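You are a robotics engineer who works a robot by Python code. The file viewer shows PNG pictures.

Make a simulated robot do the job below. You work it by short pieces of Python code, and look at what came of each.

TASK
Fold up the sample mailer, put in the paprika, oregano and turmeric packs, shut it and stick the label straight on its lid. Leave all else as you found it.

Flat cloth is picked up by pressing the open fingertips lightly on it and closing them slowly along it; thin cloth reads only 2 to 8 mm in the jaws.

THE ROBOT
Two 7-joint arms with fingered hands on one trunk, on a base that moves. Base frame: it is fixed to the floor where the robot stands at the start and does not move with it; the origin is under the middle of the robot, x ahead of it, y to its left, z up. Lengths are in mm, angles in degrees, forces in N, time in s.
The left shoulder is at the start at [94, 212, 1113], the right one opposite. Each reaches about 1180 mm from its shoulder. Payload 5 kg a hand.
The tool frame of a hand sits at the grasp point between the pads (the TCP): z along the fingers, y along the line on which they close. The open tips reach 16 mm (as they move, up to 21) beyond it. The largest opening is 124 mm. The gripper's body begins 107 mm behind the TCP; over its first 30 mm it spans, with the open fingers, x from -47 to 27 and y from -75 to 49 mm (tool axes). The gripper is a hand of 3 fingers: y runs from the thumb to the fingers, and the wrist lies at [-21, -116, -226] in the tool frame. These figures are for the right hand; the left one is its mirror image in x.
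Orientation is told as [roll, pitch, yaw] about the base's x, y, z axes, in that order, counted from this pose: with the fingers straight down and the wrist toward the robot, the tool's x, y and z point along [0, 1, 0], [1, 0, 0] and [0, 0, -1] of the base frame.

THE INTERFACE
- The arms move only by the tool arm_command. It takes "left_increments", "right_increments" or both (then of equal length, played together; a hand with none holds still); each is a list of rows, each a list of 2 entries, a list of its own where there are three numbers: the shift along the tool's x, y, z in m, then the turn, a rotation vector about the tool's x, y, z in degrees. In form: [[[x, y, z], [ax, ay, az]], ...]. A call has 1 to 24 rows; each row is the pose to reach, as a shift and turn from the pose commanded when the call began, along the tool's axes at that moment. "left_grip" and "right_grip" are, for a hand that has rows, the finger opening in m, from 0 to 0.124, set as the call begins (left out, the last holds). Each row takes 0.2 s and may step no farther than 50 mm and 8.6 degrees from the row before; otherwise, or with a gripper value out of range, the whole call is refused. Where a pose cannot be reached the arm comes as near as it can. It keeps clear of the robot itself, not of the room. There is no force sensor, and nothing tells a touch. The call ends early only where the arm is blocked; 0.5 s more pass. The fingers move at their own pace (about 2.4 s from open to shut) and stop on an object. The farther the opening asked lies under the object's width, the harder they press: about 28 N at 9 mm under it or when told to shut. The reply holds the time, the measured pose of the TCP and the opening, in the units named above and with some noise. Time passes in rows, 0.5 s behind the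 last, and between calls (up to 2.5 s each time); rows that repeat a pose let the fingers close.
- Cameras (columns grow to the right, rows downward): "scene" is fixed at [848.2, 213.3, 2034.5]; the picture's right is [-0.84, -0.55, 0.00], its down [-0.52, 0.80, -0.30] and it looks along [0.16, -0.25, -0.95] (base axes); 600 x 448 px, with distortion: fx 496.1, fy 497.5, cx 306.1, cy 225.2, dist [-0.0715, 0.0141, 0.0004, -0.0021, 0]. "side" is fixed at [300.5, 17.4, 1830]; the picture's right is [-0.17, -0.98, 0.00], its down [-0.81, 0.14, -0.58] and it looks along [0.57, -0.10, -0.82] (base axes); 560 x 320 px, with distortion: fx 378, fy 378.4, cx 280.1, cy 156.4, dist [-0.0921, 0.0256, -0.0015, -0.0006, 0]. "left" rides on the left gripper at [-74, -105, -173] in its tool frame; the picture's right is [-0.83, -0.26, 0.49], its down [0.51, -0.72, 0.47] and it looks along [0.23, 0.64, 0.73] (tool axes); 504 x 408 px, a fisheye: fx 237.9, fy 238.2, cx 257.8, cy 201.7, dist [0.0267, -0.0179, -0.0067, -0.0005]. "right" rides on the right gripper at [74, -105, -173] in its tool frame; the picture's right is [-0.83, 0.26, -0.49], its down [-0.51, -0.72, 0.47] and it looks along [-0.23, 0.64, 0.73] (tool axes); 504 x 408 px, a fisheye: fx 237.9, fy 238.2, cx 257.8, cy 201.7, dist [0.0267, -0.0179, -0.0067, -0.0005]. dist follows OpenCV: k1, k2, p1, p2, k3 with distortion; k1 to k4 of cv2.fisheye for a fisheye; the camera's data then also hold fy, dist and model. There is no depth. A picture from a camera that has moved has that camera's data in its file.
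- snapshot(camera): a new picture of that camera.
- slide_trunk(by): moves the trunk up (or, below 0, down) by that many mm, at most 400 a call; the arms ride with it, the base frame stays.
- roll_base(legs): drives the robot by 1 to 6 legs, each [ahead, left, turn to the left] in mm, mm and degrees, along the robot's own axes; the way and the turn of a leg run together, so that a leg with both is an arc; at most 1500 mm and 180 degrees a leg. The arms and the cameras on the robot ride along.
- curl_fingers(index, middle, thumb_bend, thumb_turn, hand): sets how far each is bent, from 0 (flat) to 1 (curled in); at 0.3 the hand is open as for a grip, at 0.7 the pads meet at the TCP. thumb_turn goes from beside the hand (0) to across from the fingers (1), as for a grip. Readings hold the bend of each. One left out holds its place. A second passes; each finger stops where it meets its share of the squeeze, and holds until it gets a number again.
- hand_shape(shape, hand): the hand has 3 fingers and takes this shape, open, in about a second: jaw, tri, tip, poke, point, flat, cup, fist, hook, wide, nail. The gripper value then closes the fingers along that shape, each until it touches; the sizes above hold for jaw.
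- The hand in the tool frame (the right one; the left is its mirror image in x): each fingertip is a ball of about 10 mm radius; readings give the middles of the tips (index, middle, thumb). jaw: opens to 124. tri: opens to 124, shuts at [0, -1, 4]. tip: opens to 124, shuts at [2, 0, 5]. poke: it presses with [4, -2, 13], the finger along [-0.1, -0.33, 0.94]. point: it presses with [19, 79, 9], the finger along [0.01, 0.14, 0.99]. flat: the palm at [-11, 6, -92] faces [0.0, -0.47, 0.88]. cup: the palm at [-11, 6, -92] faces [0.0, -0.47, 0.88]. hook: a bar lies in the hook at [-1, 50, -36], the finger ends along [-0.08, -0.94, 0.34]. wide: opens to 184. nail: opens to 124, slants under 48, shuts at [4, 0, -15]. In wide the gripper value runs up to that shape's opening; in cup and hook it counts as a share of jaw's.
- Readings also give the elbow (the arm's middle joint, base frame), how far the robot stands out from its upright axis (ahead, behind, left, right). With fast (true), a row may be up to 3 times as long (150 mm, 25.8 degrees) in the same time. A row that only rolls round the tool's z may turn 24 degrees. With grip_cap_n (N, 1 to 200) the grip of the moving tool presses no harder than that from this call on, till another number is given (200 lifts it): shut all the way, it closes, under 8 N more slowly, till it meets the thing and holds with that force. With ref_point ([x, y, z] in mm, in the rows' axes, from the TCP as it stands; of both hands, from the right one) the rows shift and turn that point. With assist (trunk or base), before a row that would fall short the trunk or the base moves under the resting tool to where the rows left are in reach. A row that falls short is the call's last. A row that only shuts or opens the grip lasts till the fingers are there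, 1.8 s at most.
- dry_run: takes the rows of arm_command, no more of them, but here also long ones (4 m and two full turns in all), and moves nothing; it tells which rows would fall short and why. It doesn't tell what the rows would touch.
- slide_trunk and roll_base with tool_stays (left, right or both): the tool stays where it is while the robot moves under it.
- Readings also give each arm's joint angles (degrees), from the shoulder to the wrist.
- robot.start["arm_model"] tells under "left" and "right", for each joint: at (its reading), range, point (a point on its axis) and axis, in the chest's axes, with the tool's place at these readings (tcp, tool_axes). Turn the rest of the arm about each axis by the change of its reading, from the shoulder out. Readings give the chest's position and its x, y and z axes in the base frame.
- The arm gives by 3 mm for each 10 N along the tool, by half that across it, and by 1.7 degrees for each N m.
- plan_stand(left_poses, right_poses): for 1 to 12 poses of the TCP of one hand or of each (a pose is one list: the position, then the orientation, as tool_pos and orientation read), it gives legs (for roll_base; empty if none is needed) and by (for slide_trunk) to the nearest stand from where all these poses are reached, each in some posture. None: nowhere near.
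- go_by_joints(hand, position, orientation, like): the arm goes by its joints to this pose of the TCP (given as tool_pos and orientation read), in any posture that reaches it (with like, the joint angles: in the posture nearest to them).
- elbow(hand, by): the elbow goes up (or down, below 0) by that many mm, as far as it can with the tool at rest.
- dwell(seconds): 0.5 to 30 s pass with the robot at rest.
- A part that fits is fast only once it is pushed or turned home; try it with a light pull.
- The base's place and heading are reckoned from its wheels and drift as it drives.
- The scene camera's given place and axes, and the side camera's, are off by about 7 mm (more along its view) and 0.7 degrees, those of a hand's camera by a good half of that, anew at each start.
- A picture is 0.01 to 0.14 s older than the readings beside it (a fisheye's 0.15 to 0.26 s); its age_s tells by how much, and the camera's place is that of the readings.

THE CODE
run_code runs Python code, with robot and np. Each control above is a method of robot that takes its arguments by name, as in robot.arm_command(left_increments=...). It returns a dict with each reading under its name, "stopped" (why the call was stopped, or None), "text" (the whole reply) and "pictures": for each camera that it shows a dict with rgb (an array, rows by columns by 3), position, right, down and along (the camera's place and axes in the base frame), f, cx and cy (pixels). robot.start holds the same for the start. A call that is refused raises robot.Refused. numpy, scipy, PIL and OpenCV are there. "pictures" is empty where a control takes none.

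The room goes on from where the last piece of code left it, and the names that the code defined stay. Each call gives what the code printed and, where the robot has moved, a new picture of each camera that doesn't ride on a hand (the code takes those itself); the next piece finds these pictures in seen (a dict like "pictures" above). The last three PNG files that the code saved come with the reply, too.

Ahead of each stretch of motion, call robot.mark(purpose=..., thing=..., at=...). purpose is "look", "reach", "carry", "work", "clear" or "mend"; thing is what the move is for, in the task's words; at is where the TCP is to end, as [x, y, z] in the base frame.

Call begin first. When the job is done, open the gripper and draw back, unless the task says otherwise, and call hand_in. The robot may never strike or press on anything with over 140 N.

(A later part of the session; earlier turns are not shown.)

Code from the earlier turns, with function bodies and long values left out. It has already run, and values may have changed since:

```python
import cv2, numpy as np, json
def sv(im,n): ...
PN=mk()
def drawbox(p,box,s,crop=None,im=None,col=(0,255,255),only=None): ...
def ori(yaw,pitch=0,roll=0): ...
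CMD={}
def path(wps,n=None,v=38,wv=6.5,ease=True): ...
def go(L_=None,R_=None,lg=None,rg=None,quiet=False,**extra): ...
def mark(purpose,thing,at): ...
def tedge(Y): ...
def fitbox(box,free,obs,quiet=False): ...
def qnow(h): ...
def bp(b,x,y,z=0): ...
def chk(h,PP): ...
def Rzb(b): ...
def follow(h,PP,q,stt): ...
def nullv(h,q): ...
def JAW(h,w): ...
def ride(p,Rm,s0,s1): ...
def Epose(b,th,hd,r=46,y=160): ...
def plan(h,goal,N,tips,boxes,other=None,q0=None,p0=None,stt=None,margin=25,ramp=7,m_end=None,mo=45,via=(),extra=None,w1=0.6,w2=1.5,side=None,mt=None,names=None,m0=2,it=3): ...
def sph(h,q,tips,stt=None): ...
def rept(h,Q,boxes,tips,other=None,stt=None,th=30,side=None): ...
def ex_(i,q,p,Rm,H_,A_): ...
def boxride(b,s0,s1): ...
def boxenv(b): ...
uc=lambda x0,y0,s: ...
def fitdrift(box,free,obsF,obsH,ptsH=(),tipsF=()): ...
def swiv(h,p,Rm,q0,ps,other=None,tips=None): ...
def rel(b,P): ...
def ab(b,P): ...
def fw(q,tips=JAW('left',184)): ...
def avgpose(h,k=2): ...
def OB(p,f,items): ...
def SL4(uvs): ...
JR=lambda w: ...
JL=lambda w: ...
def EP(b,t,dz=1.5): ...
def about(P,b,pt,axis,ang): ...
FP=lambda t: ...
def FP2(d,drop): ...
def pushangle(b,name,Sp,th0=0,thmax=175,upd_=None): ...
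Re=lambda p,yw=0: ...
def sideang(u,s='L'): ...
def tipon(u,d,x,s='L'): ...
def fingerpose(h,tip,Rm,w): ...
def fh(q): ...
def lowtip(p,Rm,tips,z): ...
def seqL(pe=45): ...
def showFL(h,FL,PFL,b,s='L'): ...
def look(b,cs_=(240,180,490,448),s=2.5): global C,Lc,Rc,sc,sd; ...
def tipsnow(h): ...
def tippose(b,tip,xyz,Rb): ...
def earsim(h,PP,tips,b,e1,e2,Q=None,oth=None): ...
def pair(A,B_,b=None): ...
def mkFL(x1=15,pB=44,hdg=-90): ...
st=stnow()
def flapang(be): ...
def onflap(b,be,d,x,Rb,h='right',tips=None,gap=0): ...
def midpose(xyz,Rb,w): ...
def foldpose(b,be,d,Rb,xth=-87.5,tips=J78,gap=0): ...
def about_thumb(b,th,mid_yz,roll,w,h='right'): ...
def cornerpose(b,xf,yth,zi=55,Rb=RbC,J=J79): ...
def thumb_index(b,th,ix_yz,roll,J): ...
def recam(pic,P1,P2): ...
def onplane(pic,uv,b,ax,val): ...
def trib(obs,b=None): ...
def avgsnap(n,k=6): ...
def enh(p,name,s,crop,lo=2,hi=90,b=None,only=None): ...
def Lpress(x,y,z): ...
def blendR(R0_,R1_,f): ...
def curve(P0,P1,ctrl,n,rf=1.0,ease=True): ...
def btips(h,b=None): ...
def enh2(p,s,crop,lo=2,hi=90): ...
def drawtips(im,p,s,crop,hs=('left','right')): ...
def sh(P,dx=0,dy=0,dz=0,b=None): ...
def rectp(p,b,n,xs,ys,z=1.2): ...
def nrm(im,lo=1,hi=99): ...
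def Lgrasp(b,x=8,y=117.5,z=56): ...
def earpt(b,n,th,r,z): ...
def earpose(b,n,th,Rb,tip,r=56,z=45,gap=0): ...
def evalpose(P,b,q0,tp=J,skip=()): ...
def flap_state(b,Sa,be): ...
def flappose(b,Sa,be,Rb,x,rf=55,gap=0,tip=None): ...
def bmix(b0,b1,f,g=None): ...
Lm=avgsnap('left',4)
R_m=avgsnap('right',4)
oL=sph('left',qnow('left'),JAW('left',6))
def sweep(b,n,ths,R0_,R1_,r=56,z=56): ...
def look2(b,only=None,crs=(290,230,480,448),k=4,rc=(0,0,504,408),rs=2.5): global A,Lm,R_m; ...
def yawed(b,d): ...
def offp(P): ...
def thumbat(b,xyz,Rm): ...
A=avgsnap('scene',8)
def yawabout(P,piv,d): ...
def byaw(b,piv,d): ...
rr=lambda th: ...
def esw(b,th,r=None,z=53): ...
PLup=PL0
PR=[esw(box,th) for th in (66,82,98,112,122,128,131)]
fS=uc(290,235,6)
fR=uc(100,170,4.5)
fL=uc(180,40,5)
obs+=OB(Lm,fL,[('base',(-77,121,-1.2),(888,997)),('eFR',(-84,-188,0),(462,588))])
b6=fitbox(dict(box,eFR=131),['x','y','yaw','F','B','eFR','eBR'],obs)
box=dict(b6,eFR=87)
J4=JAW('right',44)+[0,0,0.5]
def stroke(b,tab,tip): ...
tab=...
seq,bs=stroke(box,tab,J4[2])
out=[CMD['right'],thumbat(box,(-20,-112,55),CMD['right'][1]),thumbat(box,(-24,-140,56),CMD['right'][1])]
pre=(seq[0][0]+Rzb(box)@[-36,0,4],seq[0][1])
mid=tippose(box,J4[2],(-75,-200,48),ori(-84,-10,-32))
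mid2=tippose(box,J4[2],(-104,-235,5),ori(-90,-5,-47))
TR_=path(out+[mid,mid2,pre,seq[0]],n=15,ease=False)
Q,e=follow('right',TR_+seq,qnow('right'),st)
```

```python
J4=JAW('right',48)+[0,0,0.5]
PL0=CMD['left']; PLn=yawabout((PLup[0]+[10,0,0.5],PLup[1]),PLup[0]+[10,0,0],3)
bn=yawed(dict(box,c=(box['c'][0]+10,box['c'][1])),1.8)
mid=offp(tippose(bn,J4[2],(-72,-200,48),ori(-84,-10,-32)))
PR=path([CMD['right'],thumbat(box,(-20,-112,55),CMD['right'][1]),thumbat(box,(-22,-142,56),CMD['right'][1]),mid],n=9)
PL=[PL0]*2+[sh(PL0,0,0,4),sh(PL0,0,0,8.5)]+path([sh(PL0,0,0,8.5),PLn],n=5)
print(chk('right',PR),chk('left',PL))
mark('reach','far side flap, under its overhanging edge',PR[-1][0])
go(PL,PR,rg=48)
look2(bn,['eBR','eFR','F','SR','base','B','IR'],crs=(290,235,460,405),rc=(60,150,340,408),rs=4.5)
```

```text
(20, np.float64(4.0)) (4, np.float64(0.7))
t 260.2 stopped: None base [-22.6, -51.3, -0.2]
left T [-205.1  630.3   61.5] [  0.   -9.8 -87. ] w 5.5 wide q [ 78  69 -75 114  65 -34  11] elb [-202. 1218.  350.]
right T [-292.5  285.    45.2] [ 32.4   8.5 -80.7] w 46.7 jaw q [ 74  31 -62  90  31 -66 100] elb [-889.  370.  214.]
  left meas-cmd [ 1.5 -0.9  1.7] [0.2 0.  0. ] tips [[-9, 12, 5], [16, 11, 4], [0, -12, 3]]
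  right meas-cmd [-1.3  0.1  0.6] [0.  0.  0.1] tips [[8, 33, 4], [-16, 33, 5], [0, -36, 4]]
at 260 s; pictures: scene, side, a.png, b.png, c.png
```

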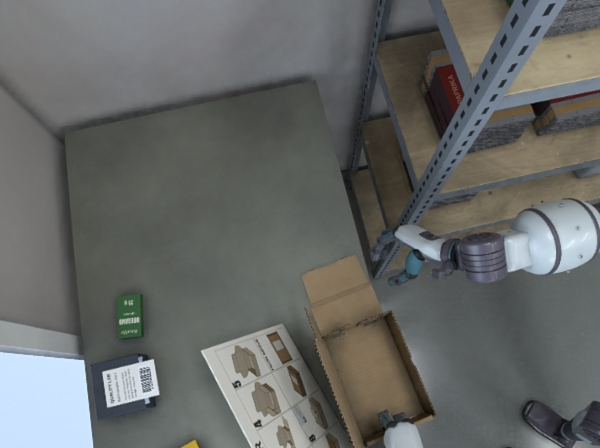

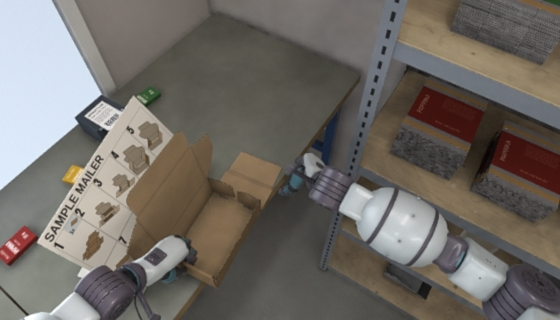

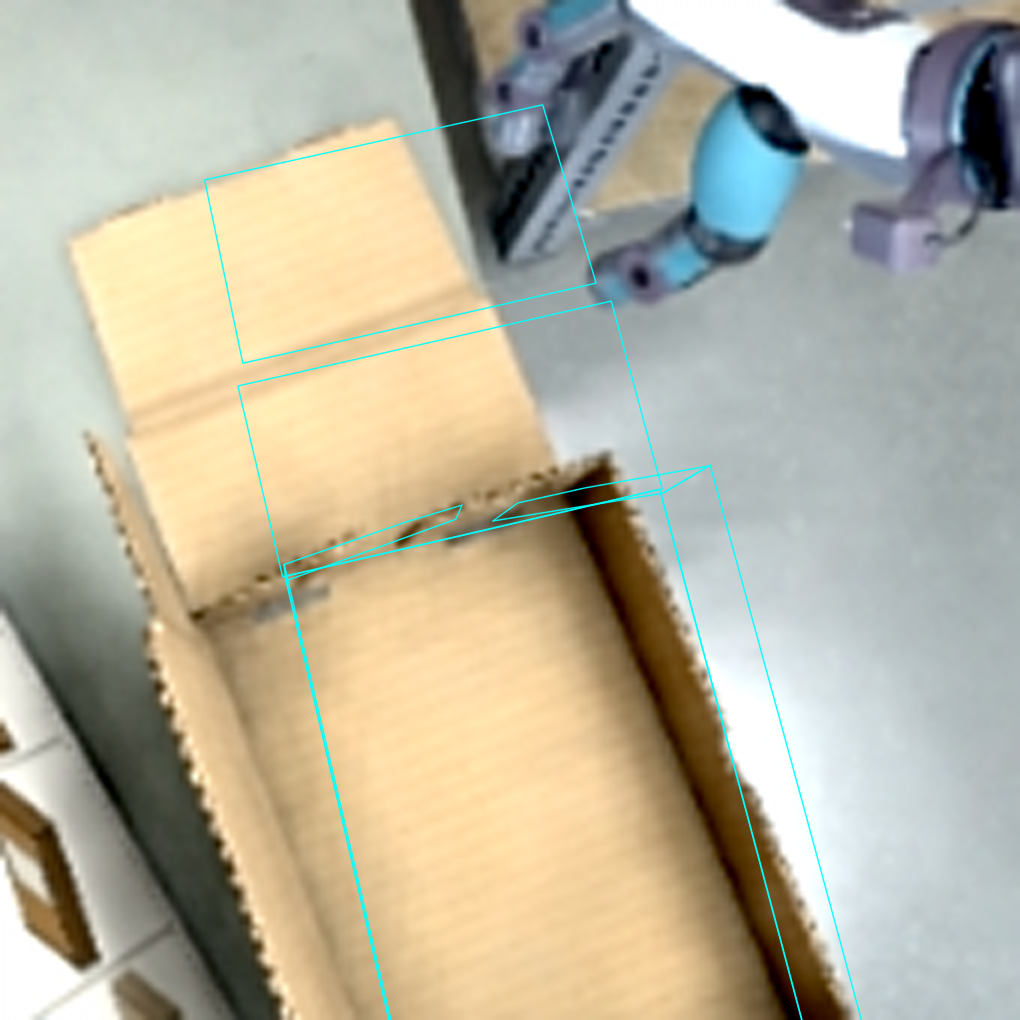

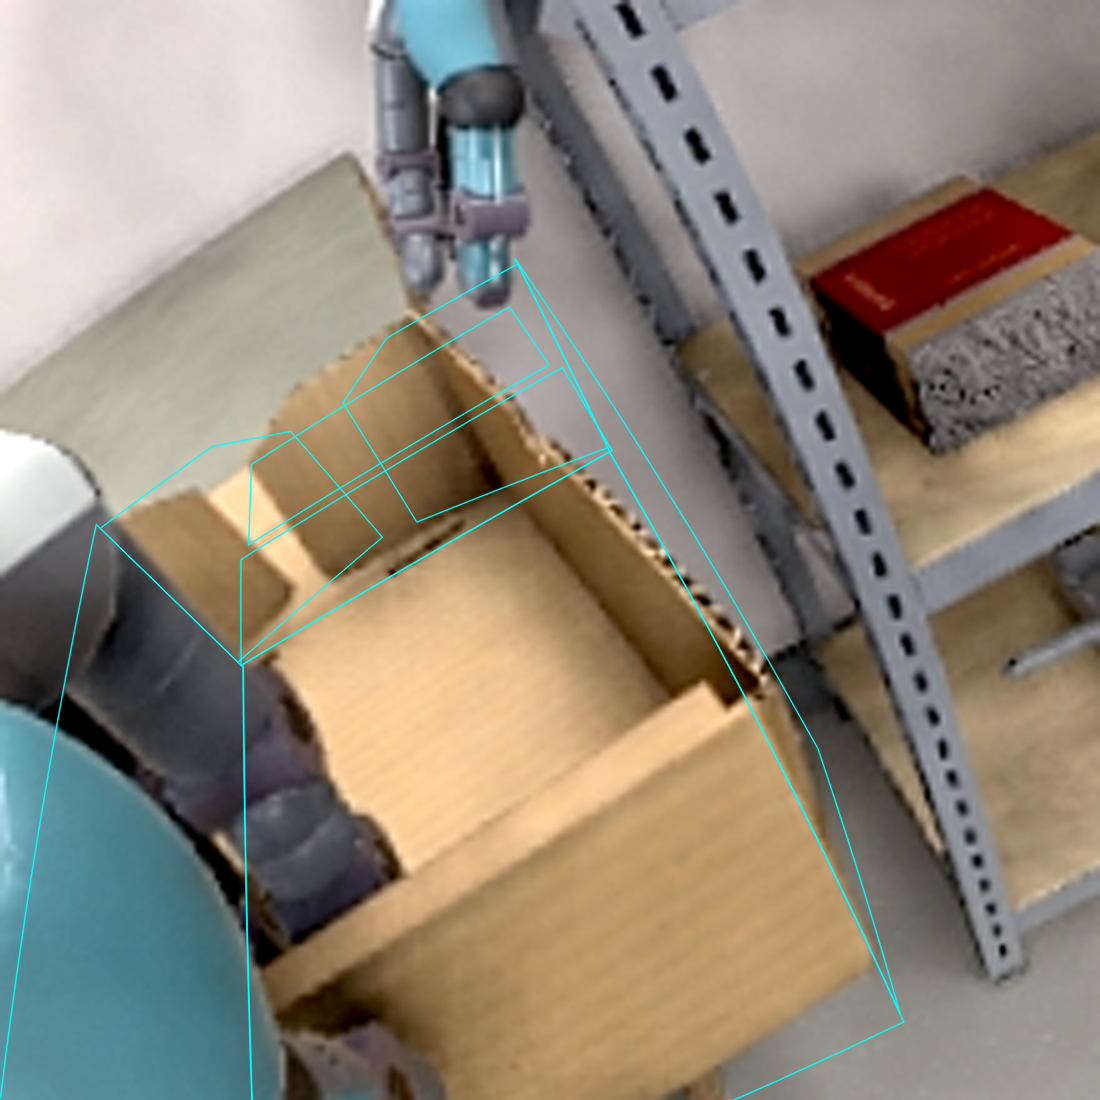

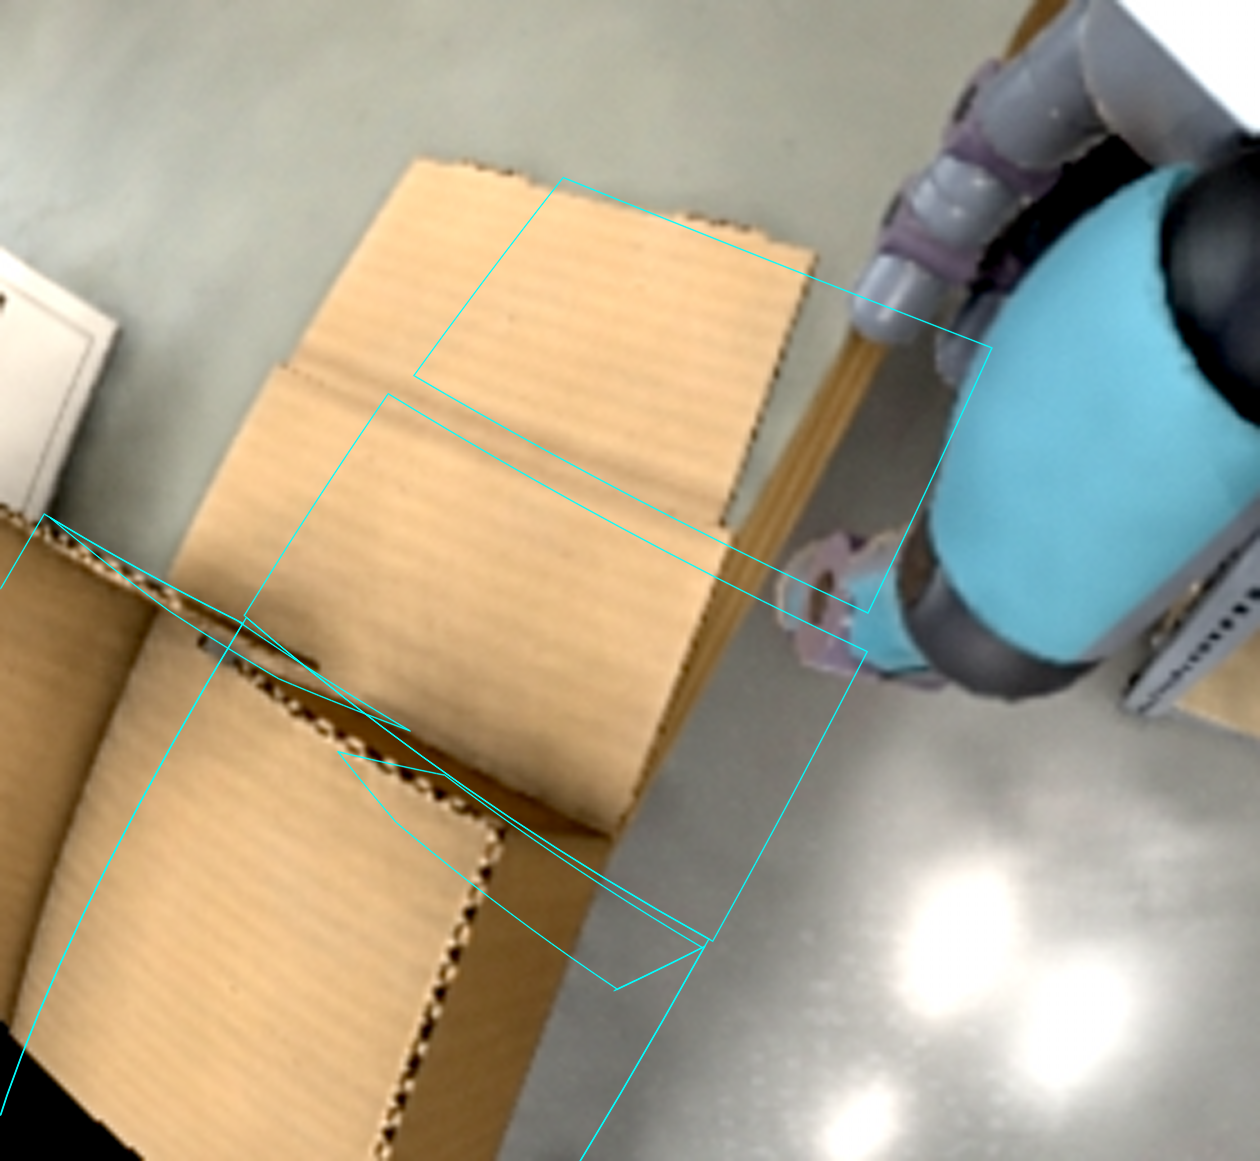

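```python
fS=uc(290,235,6); fR=uc(60,150,4.5); fL=uc(180,40,5)
obs=OB(A,fS,[('IR',(71.5,-281,1),(68,242)),('IR',(-71.5,-281,1),(393,117)),('F',(-154,-118,0),(609,456))])
obs+=OB(R_m,fR,[('IR',(71.5,-281,1),(414,158)),('IR',(-71.5,-281,1),(817,256)),('SR',(77,-196.6,1),(276,365)),('SR',(-77,-196.6,1),(731,533)),('F',(-154,-118,0),(501,829)),('base',(-77,-119,0),(613,838)),('eBR',(84,-188,0),(319,665))])
obs+=OB(Lm,fL,[('base',(-77,121,-1.2),(874,966)),('base',(-56.5,-114.5,1),(464,524)),('base',(-24.5,-114.5,1),(389,575)),('eFR',(-84,-188,0),(328,580)),('eBR',(84,-188,0),(295,597)),('eFR',(-136,-188,0),(249,465)),('eBR',(136,-188,0),(202,491))])
box=fitbox(dict(bn,yaw=7,c=(-200,514)),['x','y','yaw','z','rx','F','B','eFR','eBR'],obs); print(btips('left'))
e_=bp(box,-72.5,-250); print(e_, tedge(e_[1]))
```

```text
{'c': (-200.0, 514.0), 'yaw': 6.0, 'B': 86.4, 'lid': -1.0, 'F': 83.1, 'dL': 10.3, 'eBL': 90.0, 'eFL': 90.0, 'z': 1.8, 'SL': 89.5, 'TL': 90.0, 'IL': 90.0, 'dR': -2.2, 'eFR': 96.2, 'eBR': 85.0, 'SR': 0.0, 'rx': 1.2, 'ry': 0.0} res [[0.7, -0.4], [1.0, 0.0], [1.3, -1.4], [1.1, -0.0], [-0.6, -0.1], [-0.2, 0.4], [-2.8, 0.4], [-0.8, -2.2], [-2.5, -2.2], [-2.1, -0.4], [0.3, 0.5], [1.6, 0.3], [1.4, 0.3], [1.5, -0.5], [1.2, -0.9], [2.7, -1.9], [0.9, 0.2]]
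[[ -2.9 103.9  58.3]
 [ 22.1 103.9  59.4]
 [  7.4 127.4  56.2]]
[-246.03908654  257.7959972     0.        ] -257.5106100769549
at 260 s; pictures: none, as the robot has not moved
```

```python
c_=(60,230,220,350); im=enh2(R_m,8,c_,2,95); drawbox(R_m,box,8,c_,im=im,only=['eFR','eBR','SR']); sv(im,'c.png')
c_=(315,295,405,350); im=enh2(A,14,c_,2,90); drawbox(A,box,14,c_,im=im,only=['SR']); sv(im,'a.png')
c_=(195,90,295,180); im=enh2(Lm,11,c_,2,90); drawbox(Lm,box,11,c_,im=im,only=['eFR','eBR','SR']); sv(im,'b.png')
```

```text
at 260 s; pictures: c.png, a.png, b.png
```

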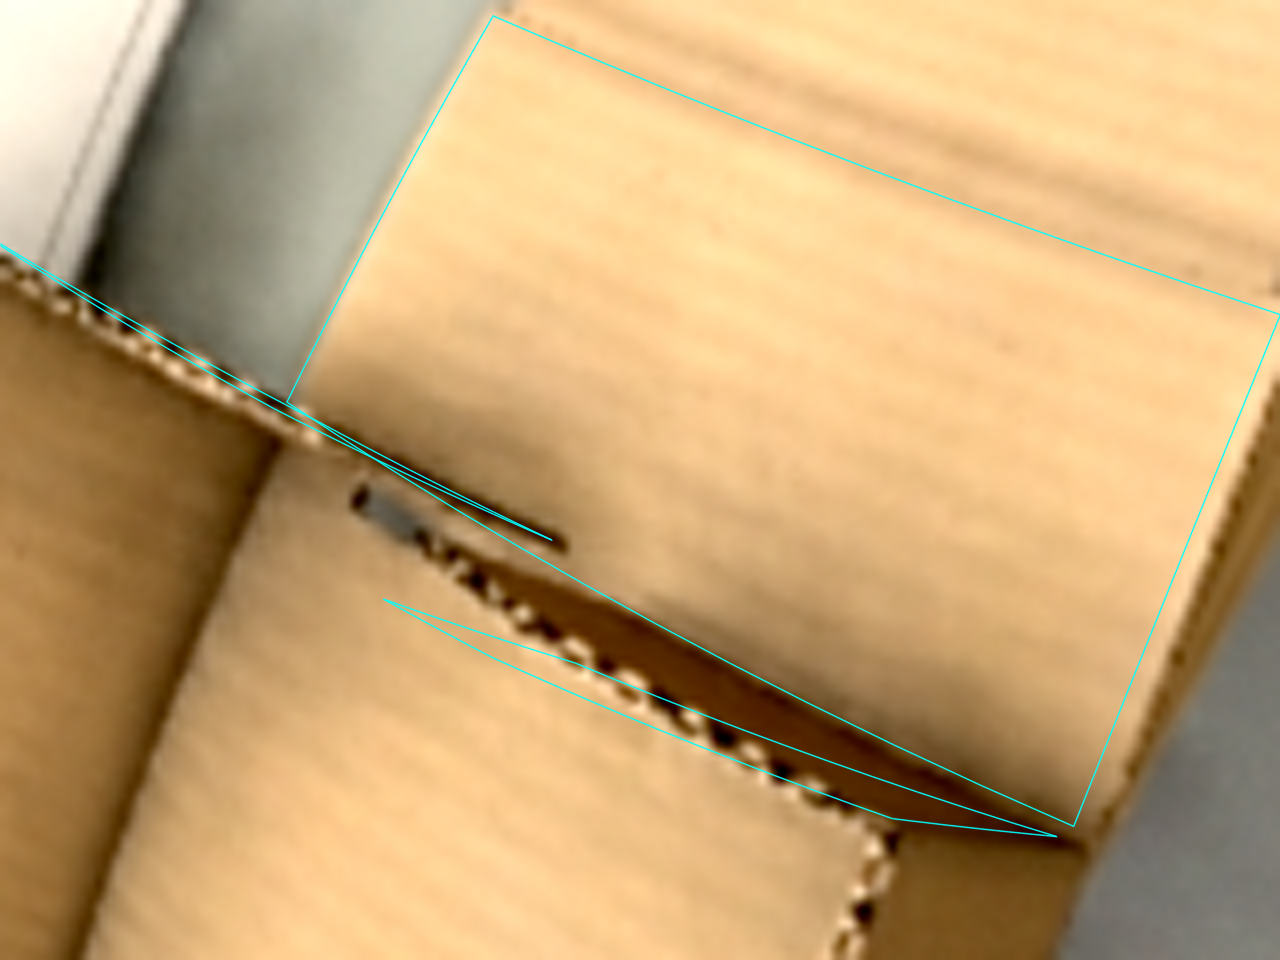

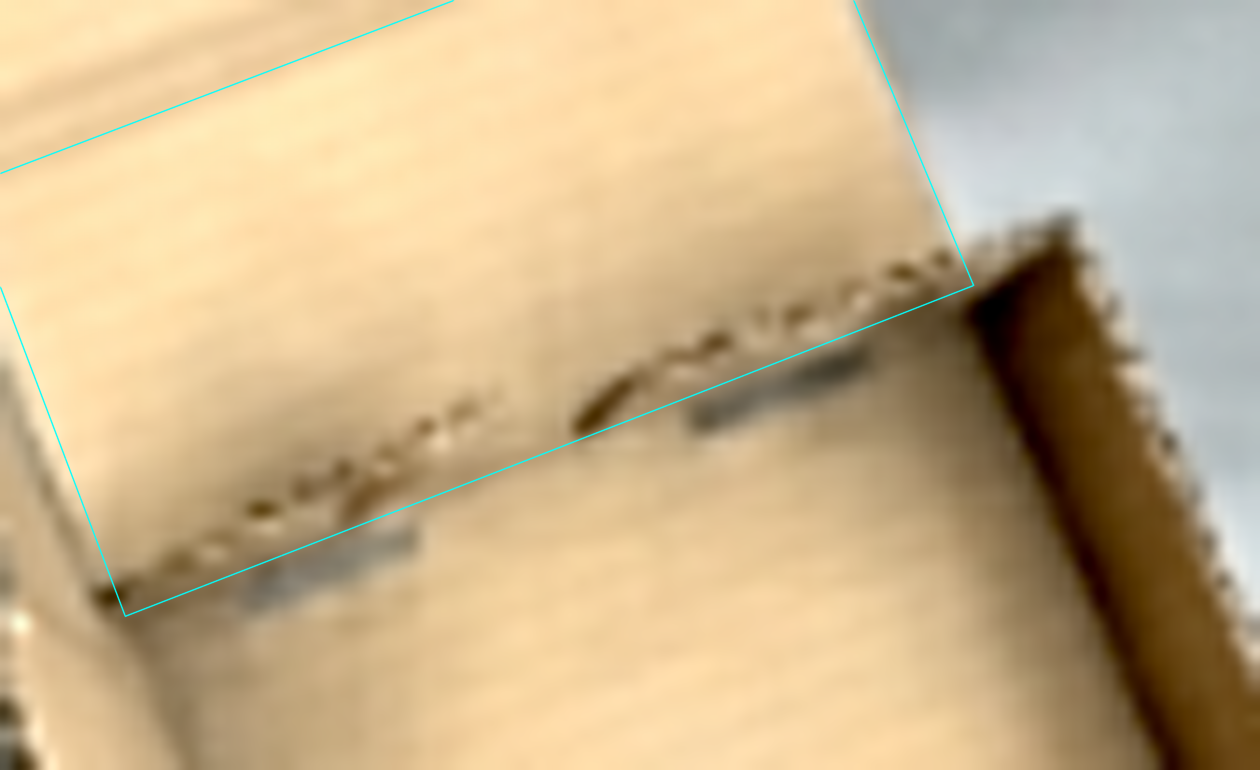

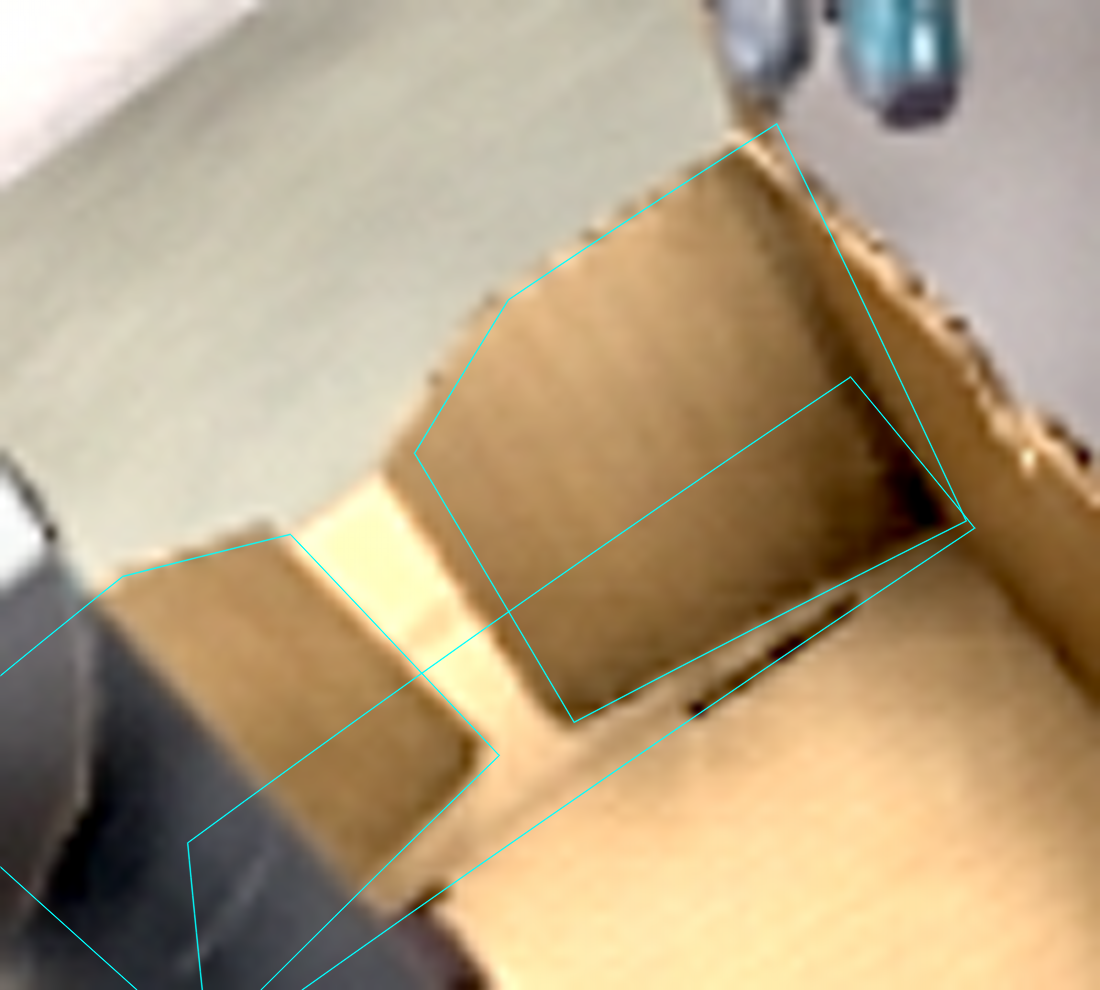

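```python
box=dict(box,eFR=90.5,rx=0,z=1.0,F=84.5,B=86)
bt=yawed(dict(box,c=(box['c'][0]-8,box['c'][1])),-6.8); print(bp(bt,-72.5,-250))
PL0=CMD['left']; p1=PL0[0]+[-8,0,-3.3]; PL=path([PL0,yawabout((p1,PL0[1]),p1,-6.8)],n=6)
seq,bs=stroke(bt,tab,J4[2]); offR=np.array([-1.5,0,0.8])
pre=offp((seq[0][0]+Rzb(bt)@[-38,0,6],seq[0][1]))
mid2=offp(tippose(bt,J4[2],(-103,-232,18),ori(-90,-5,-45)))
PR=path([CMD['right'],mid2,pre],n=8)
Q,e=follow('right',PR,qnow('right'),st); rept('right',Q,bt,J4,th=25); print(chk('right',PR),chk('left',PL))
```

```text
[-297.95705947  265.36696433    0.        ]
0 [-75, -236, 44] [73, 31, -62, 90, 29, -64, 102] table:41 | IR:16#19
1 [-84, -243, 41] [71, 33, -61, 92, 26, -62, 104]  | IR:18#19
2 [-93, -251, 36] [69, 34, -60, 93, 23, -60, 107] shelf:44 | IR:21#19
3 [-99, -259, 28] [67, 35, -59, 93, 19, -57, 111] shelf:33 | IR:21#13
4 [-102, -266, 18] [65, 35, -58, 93, 14, -55, 115] shelf:25 | IR:21#13
5 [-101, -273, 6] [62, 34, -57, 91, 10, -52, 118] shelf:19 | IR:18#26
6 [-100, -278, -8] [61, 33, -56, 90, 6, -49, 121] shelf:16 | IR:17#26
7 [-97, -282, -21] [59, 32, -55, 88, 2, -46, 124] shelf:14 | IR:21#26
(15, np.float64(3.6)) (2, np.float64(1.4))
at 260 s; pictures: none, as the robot has not moved
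```

```python
tab=[(0,0,-99,-3,-50,-58,16,17),(9,4,-99,-3,-49,-56,22,11),(21,13,-97,-5,-46,-52,34,10),(33,25,-95,-7,-41,-46,46,8),(45,36,-93,-9,-35,-38,53,5),(60,37,-91,-12,-28,-26,55,1),(76,37,-90,-14,-22,-13,54,0),(90,39,-90,-15,-17,-2,52,0),(90,60,-90,-15,-14,5,48,0),(90,80,-90,-16,-12,9,45,0),(90,100,-90,-15,-10,10,44,0),(90,118,-90,-10,-10,10,44,0),(90,132,-90,-4,-10,10,44,0)]
seq,bs=stroke(bt,tab,J4[2])
pre=offp((seq[0][0]+Rzb(bt)@[-38,0,6],seq[0][1]))
mid2=offp(tippose(bt,J4[2],(-103,-210,18),ori(-94,-5,-43)))
PR=path([CMD['right'],mid2,pre],n=8)
Q,e=follow('right',PR+seq,qnow('right'),st); rept('right',Q,[bt]*8+bs,J4,th=22); print(chk('right',PR+seq))
```

```text
0 [-76, -232, 43] [73, 31, -62, 91, 28, -65, 103] table:41 | IR:16#19
1 [-86, -235, 40] [71, 32, -61, 93, 25, -65, 107]  | IR:19#19
2 [-95, -238, 34] [69, 33, -61, 95, 20, -64, 111]  | 
3 [-102, -241, 26] [66, 34, -60, 95, 15, -63, 115]  | IR:20#13
4 [-104, -245, 16] [64, 33, -59, 95, 10, -62, 120]  | SR:21#26 TR:21#26 IR:17#13
5 [-104, -249, 4] [62, 33, -59, 95, 5, -61, 124]  | SR:18#26 TR:16#26 IR:15#13
6 [-103, -252, -9] [60, 32, -58, 93, 1, -59, 127]  | SR:21#26 TR:18#26 IR:16#26
7 [-101, -255, -21] [59, 31, -58, 92, -3, -58, 131] shelf:45 | IR:21#26
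8 [-65, -255, -26] [61, 26, -58, 86, -4, -57, 130] table:21 | SR:2#24 TR:-2#24 IR:-2#24
9 [-63, -264, -1] [63, 27, -58, 87, 0, -59, 128] table:18 | SR:11#24 TR:3#24 IR:-7#24
10 [-57, -273, 34] [67, 28, -58, 88, 9, -60, 121] table:30 | IR:-9#24
11 [-49, -265, 77] [72, 28, -59, 89, 19, -66, 113]  | IR:-13#24
12 [-39, -237, 111] [77, 27, -59, 90, 26, -73, 108]  | IR:-6#24
13 [-25, -200, 128] [81, 23, -61, 88, 33, -81, 103]  | IR:-1#25
14 [-11, -162, 133] [83, 19, -62, 86, 36, -87, 101]  | IR:0#26
15 [0, -128, 128] [85, 15, -63, 83, 37, -92, 101]  | IR:0#26
16 [6, -114, 113] [85, 13, -65, 81, 37, -94, 101]  | SR:20#19 TR:20#19 IR:0#26
17 [10, -106, 97] [85, 11, -65, 78, 38, -94, 100]  | eFR:14#19 eBR:12#13 SR:7#19 TR:7#19 IR:0#26
18 [11, -102, 80] [85, 10, -67, 77, 37, -95, 100]  | eFR:7#19 eBR:4#13 SR:2#13 TR:6#13 IR:0#26
19 [10, -102, 66] [85, 10, -70, 78, 33, -95, 103] table:43 | eFR:8#19 eBR:6#13 SR:4#13 TR:14#12 IR:0#26
20 [10, -106, 58] [85, 9, -73, 78, 28, -96, 105] table:37 | tuck:21#6 eFR:12#19 eBR:11#13 SR:9#13 TR:19#12 IR:0#26
(45, np.float64(8.3))
at 260 s; pictures: none, as the robot has not moved
```

```python
mark('reach','far side flap, under its overhanging edge',PR[-1][0])
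go(PL,PR)
look2(bt,['eBR','eFR','F','SR','base','B','IR'],crs=(290,235,460,405),rc=(60,150,340,408),rs=4.5)
```

```text
t 262.3 stopped: None base [-22.6, -51.3, -0.2]
left T [-214.2  631.1   57. ] [  0.4  -9.7 -94. ] w 6.6 wide q [ 79  69 -76 113  76 -33  -3] elb [-203. 1218.  353.]
right T [-329.4  260.8  -20.2] [ 50.    1.8 -97.4] w 46.7 jaw q [ 59  31 -58  93  -3 -59 131] elb [-943.  420.  126.]
  left meas-cmd [ 0.5 -0.2  0.5] [ 0.3 -0.4 -0.1] tips [[-8, 13, 5], [16, 10, 4], [-1, -11, 2]]
  right meas-cmd [-2.7  0.2  0.7] [-0.1  0.1  0.1] tips [[8, 33, 4], [-16, 33, 5], [0, -36, 4]]
at 262 s; pictures: scene, side, a.png, b.png, c.png
```

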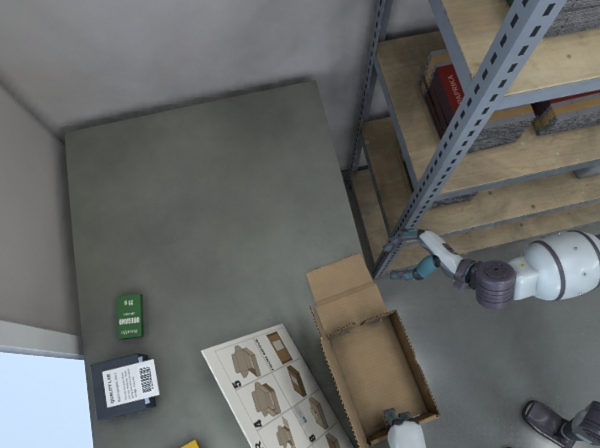

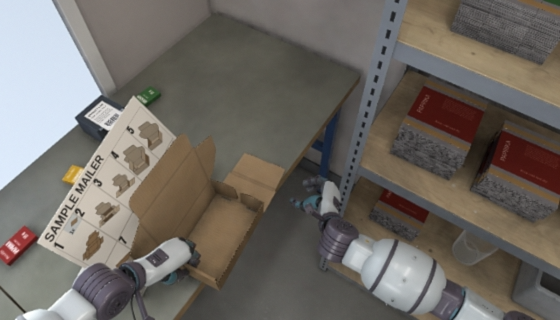

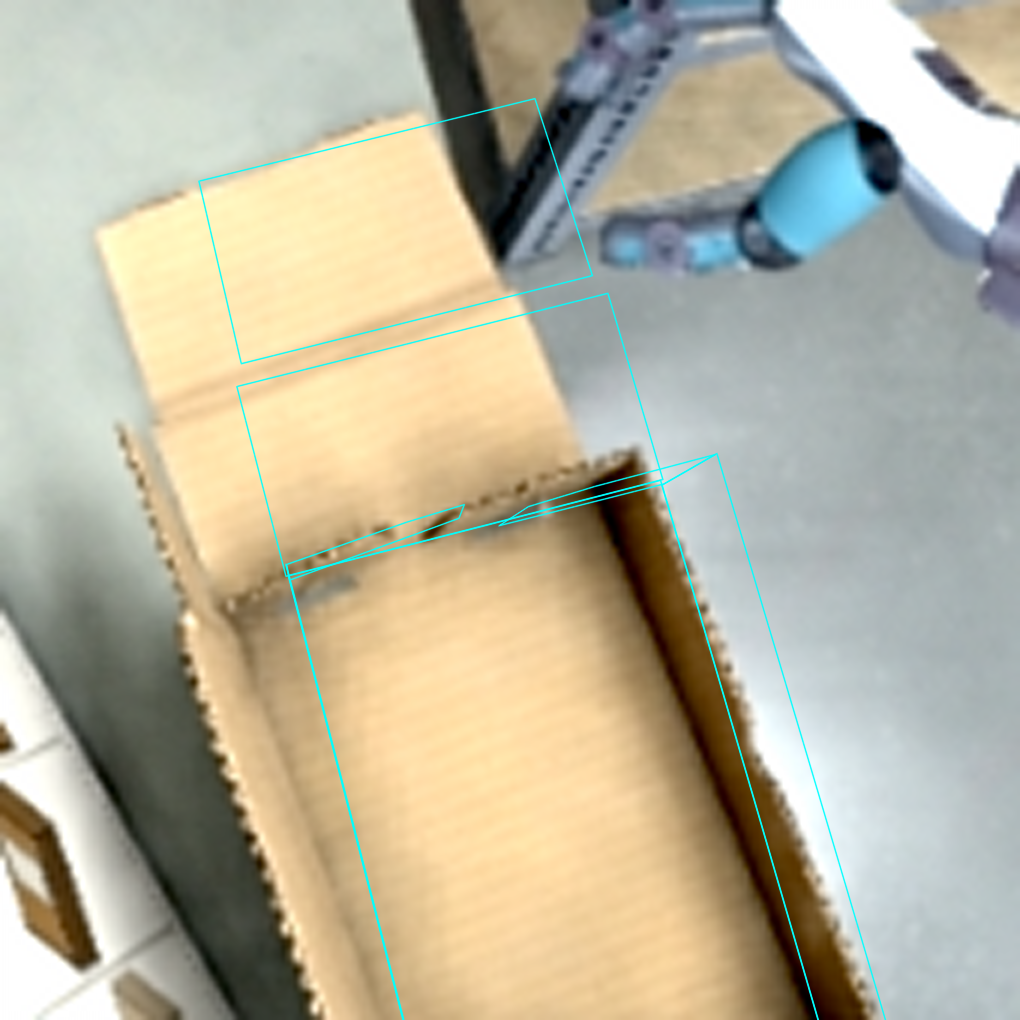

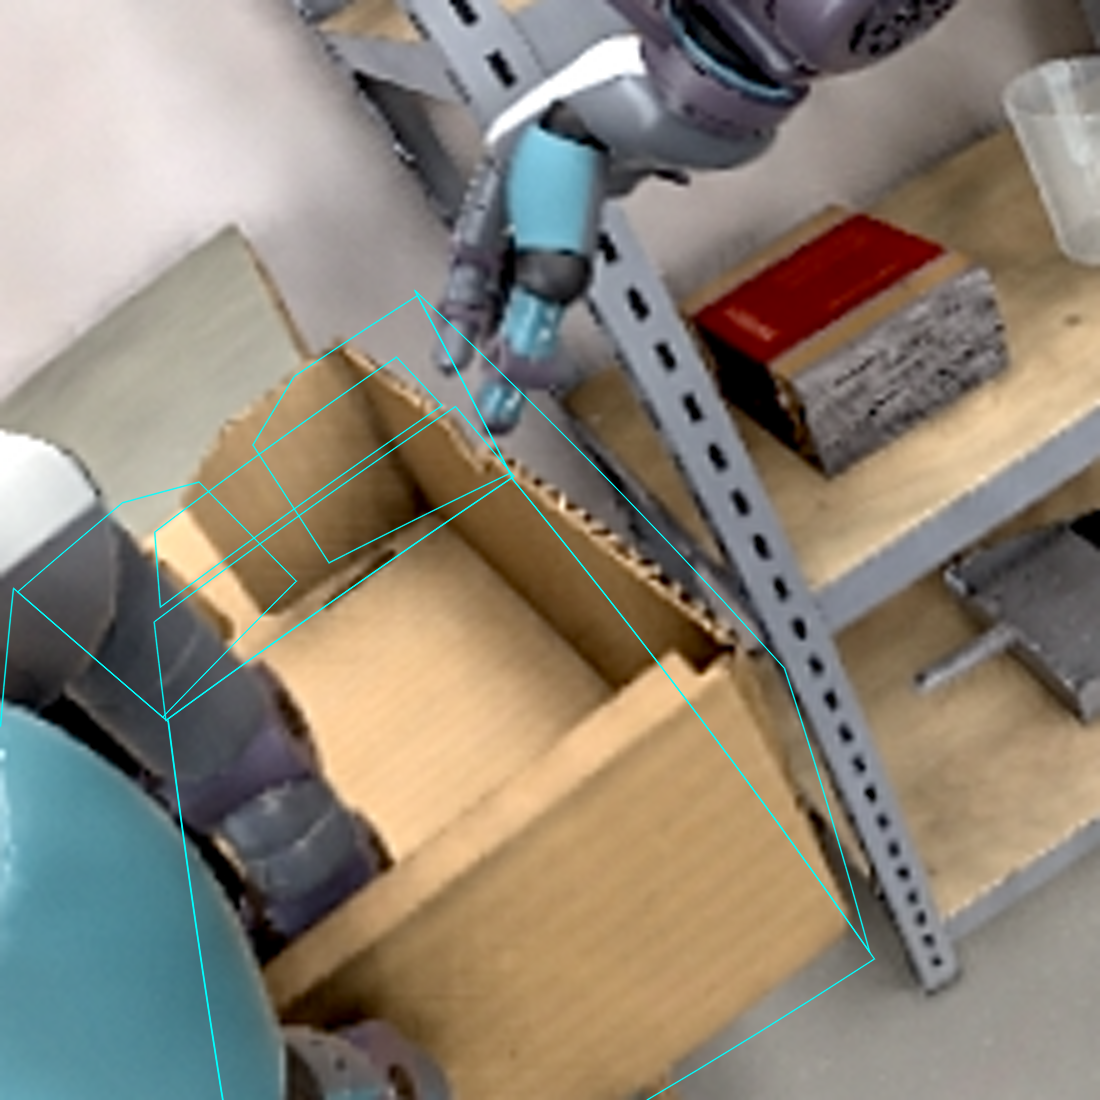

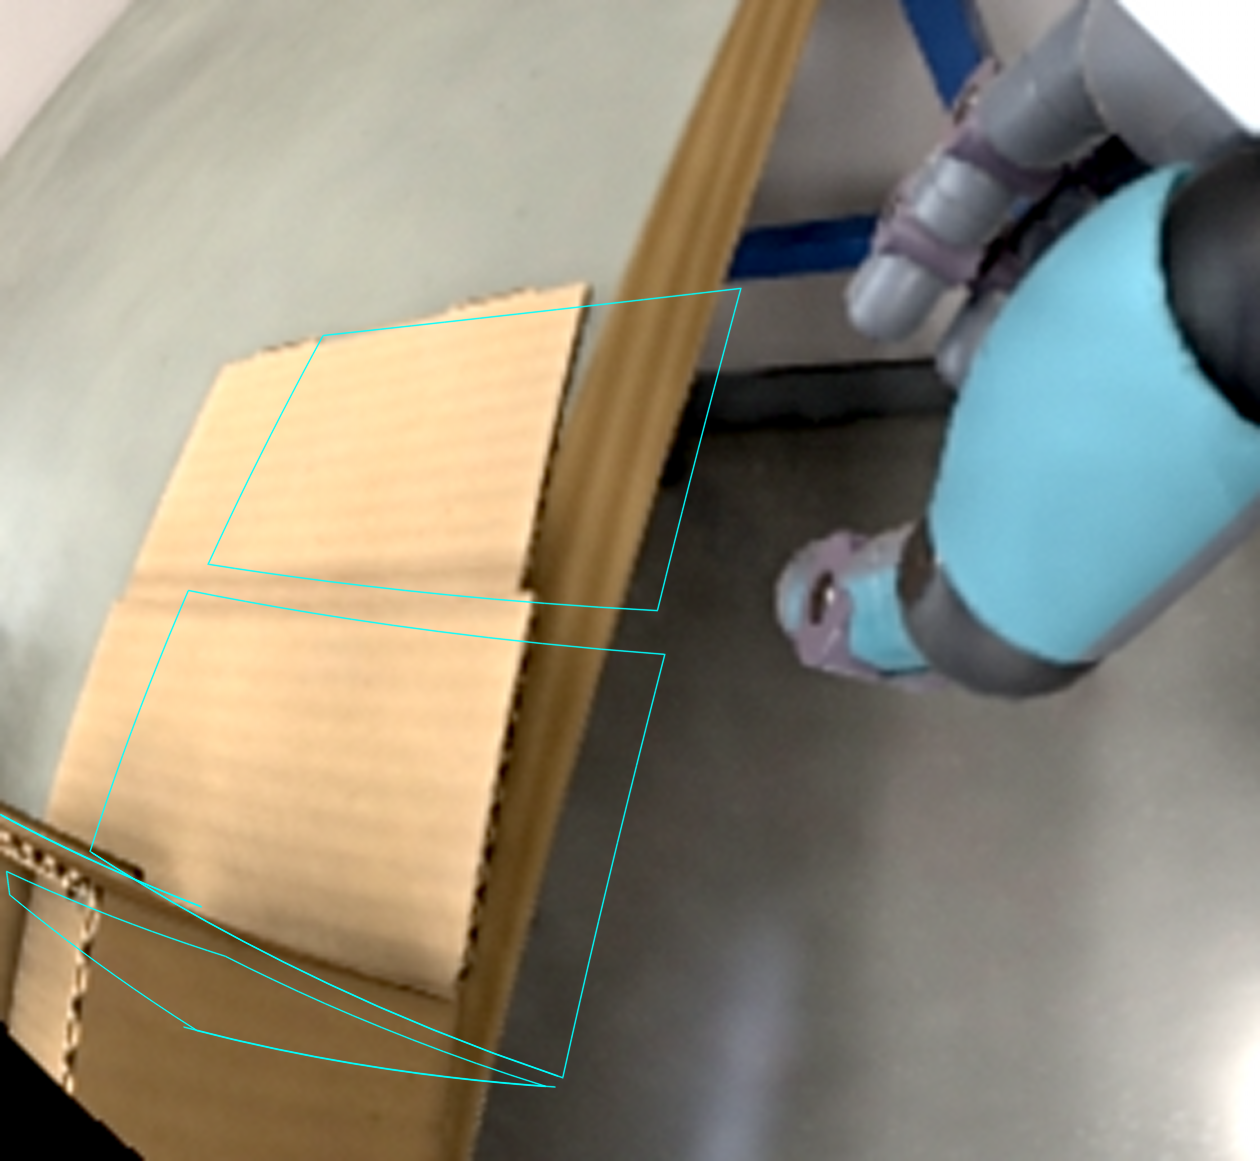

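```python
PL0=CMD['left']; p1=PL0[0]+[0,0,3.5]; PL=[(PL0[0]+[0,0,2.5],PL0[1]),yawabout((p1,PL0[1]),p1,-1.5),yawabout((p1,PL0[1]),p1,-3)]
mark('carry','mailer, so its far flap overhangs the table edge',PL[-1][0])
go(PL,None)
look2(bt,['eBR','eFR','F','SR','base','B','IR'],crs=(290,235,460,405),rc=(60,150,340,408),rs=4.5)
```

```text
t 263.4 stopped: None base [-22.6, -51.3, -0.2]
left T [-213.9  630.4   58.5] [  0.1  -9.8 -96.8] w 6.2 wide q [ 79  69 -76 112  81 -33 -10] elb [-205. 1212.  350.]
right T [-329.2  260.5  -20.3] [ 50.    1.8 -97.4] w 46.7 jaw q [ 59  31 -58  93  -3 -59 131] elb [-943.  420.  126.]
  left meas-cmd [ 0.7 -0.9 -1.5] [ 0.2 -0.1  0.1] tips [[-8, 13, 5], [16, 10, 4], [-1, -11, 2]]
  right meas-cmd [-2.4 -0.1  0.6] [-0.1  0.1  0.1] tips [[8, 33, 4], [-16, 33, 5], [0, -36, 4]]
at 263 s; pictures: scene, side, a.png, b.png, c.png
```

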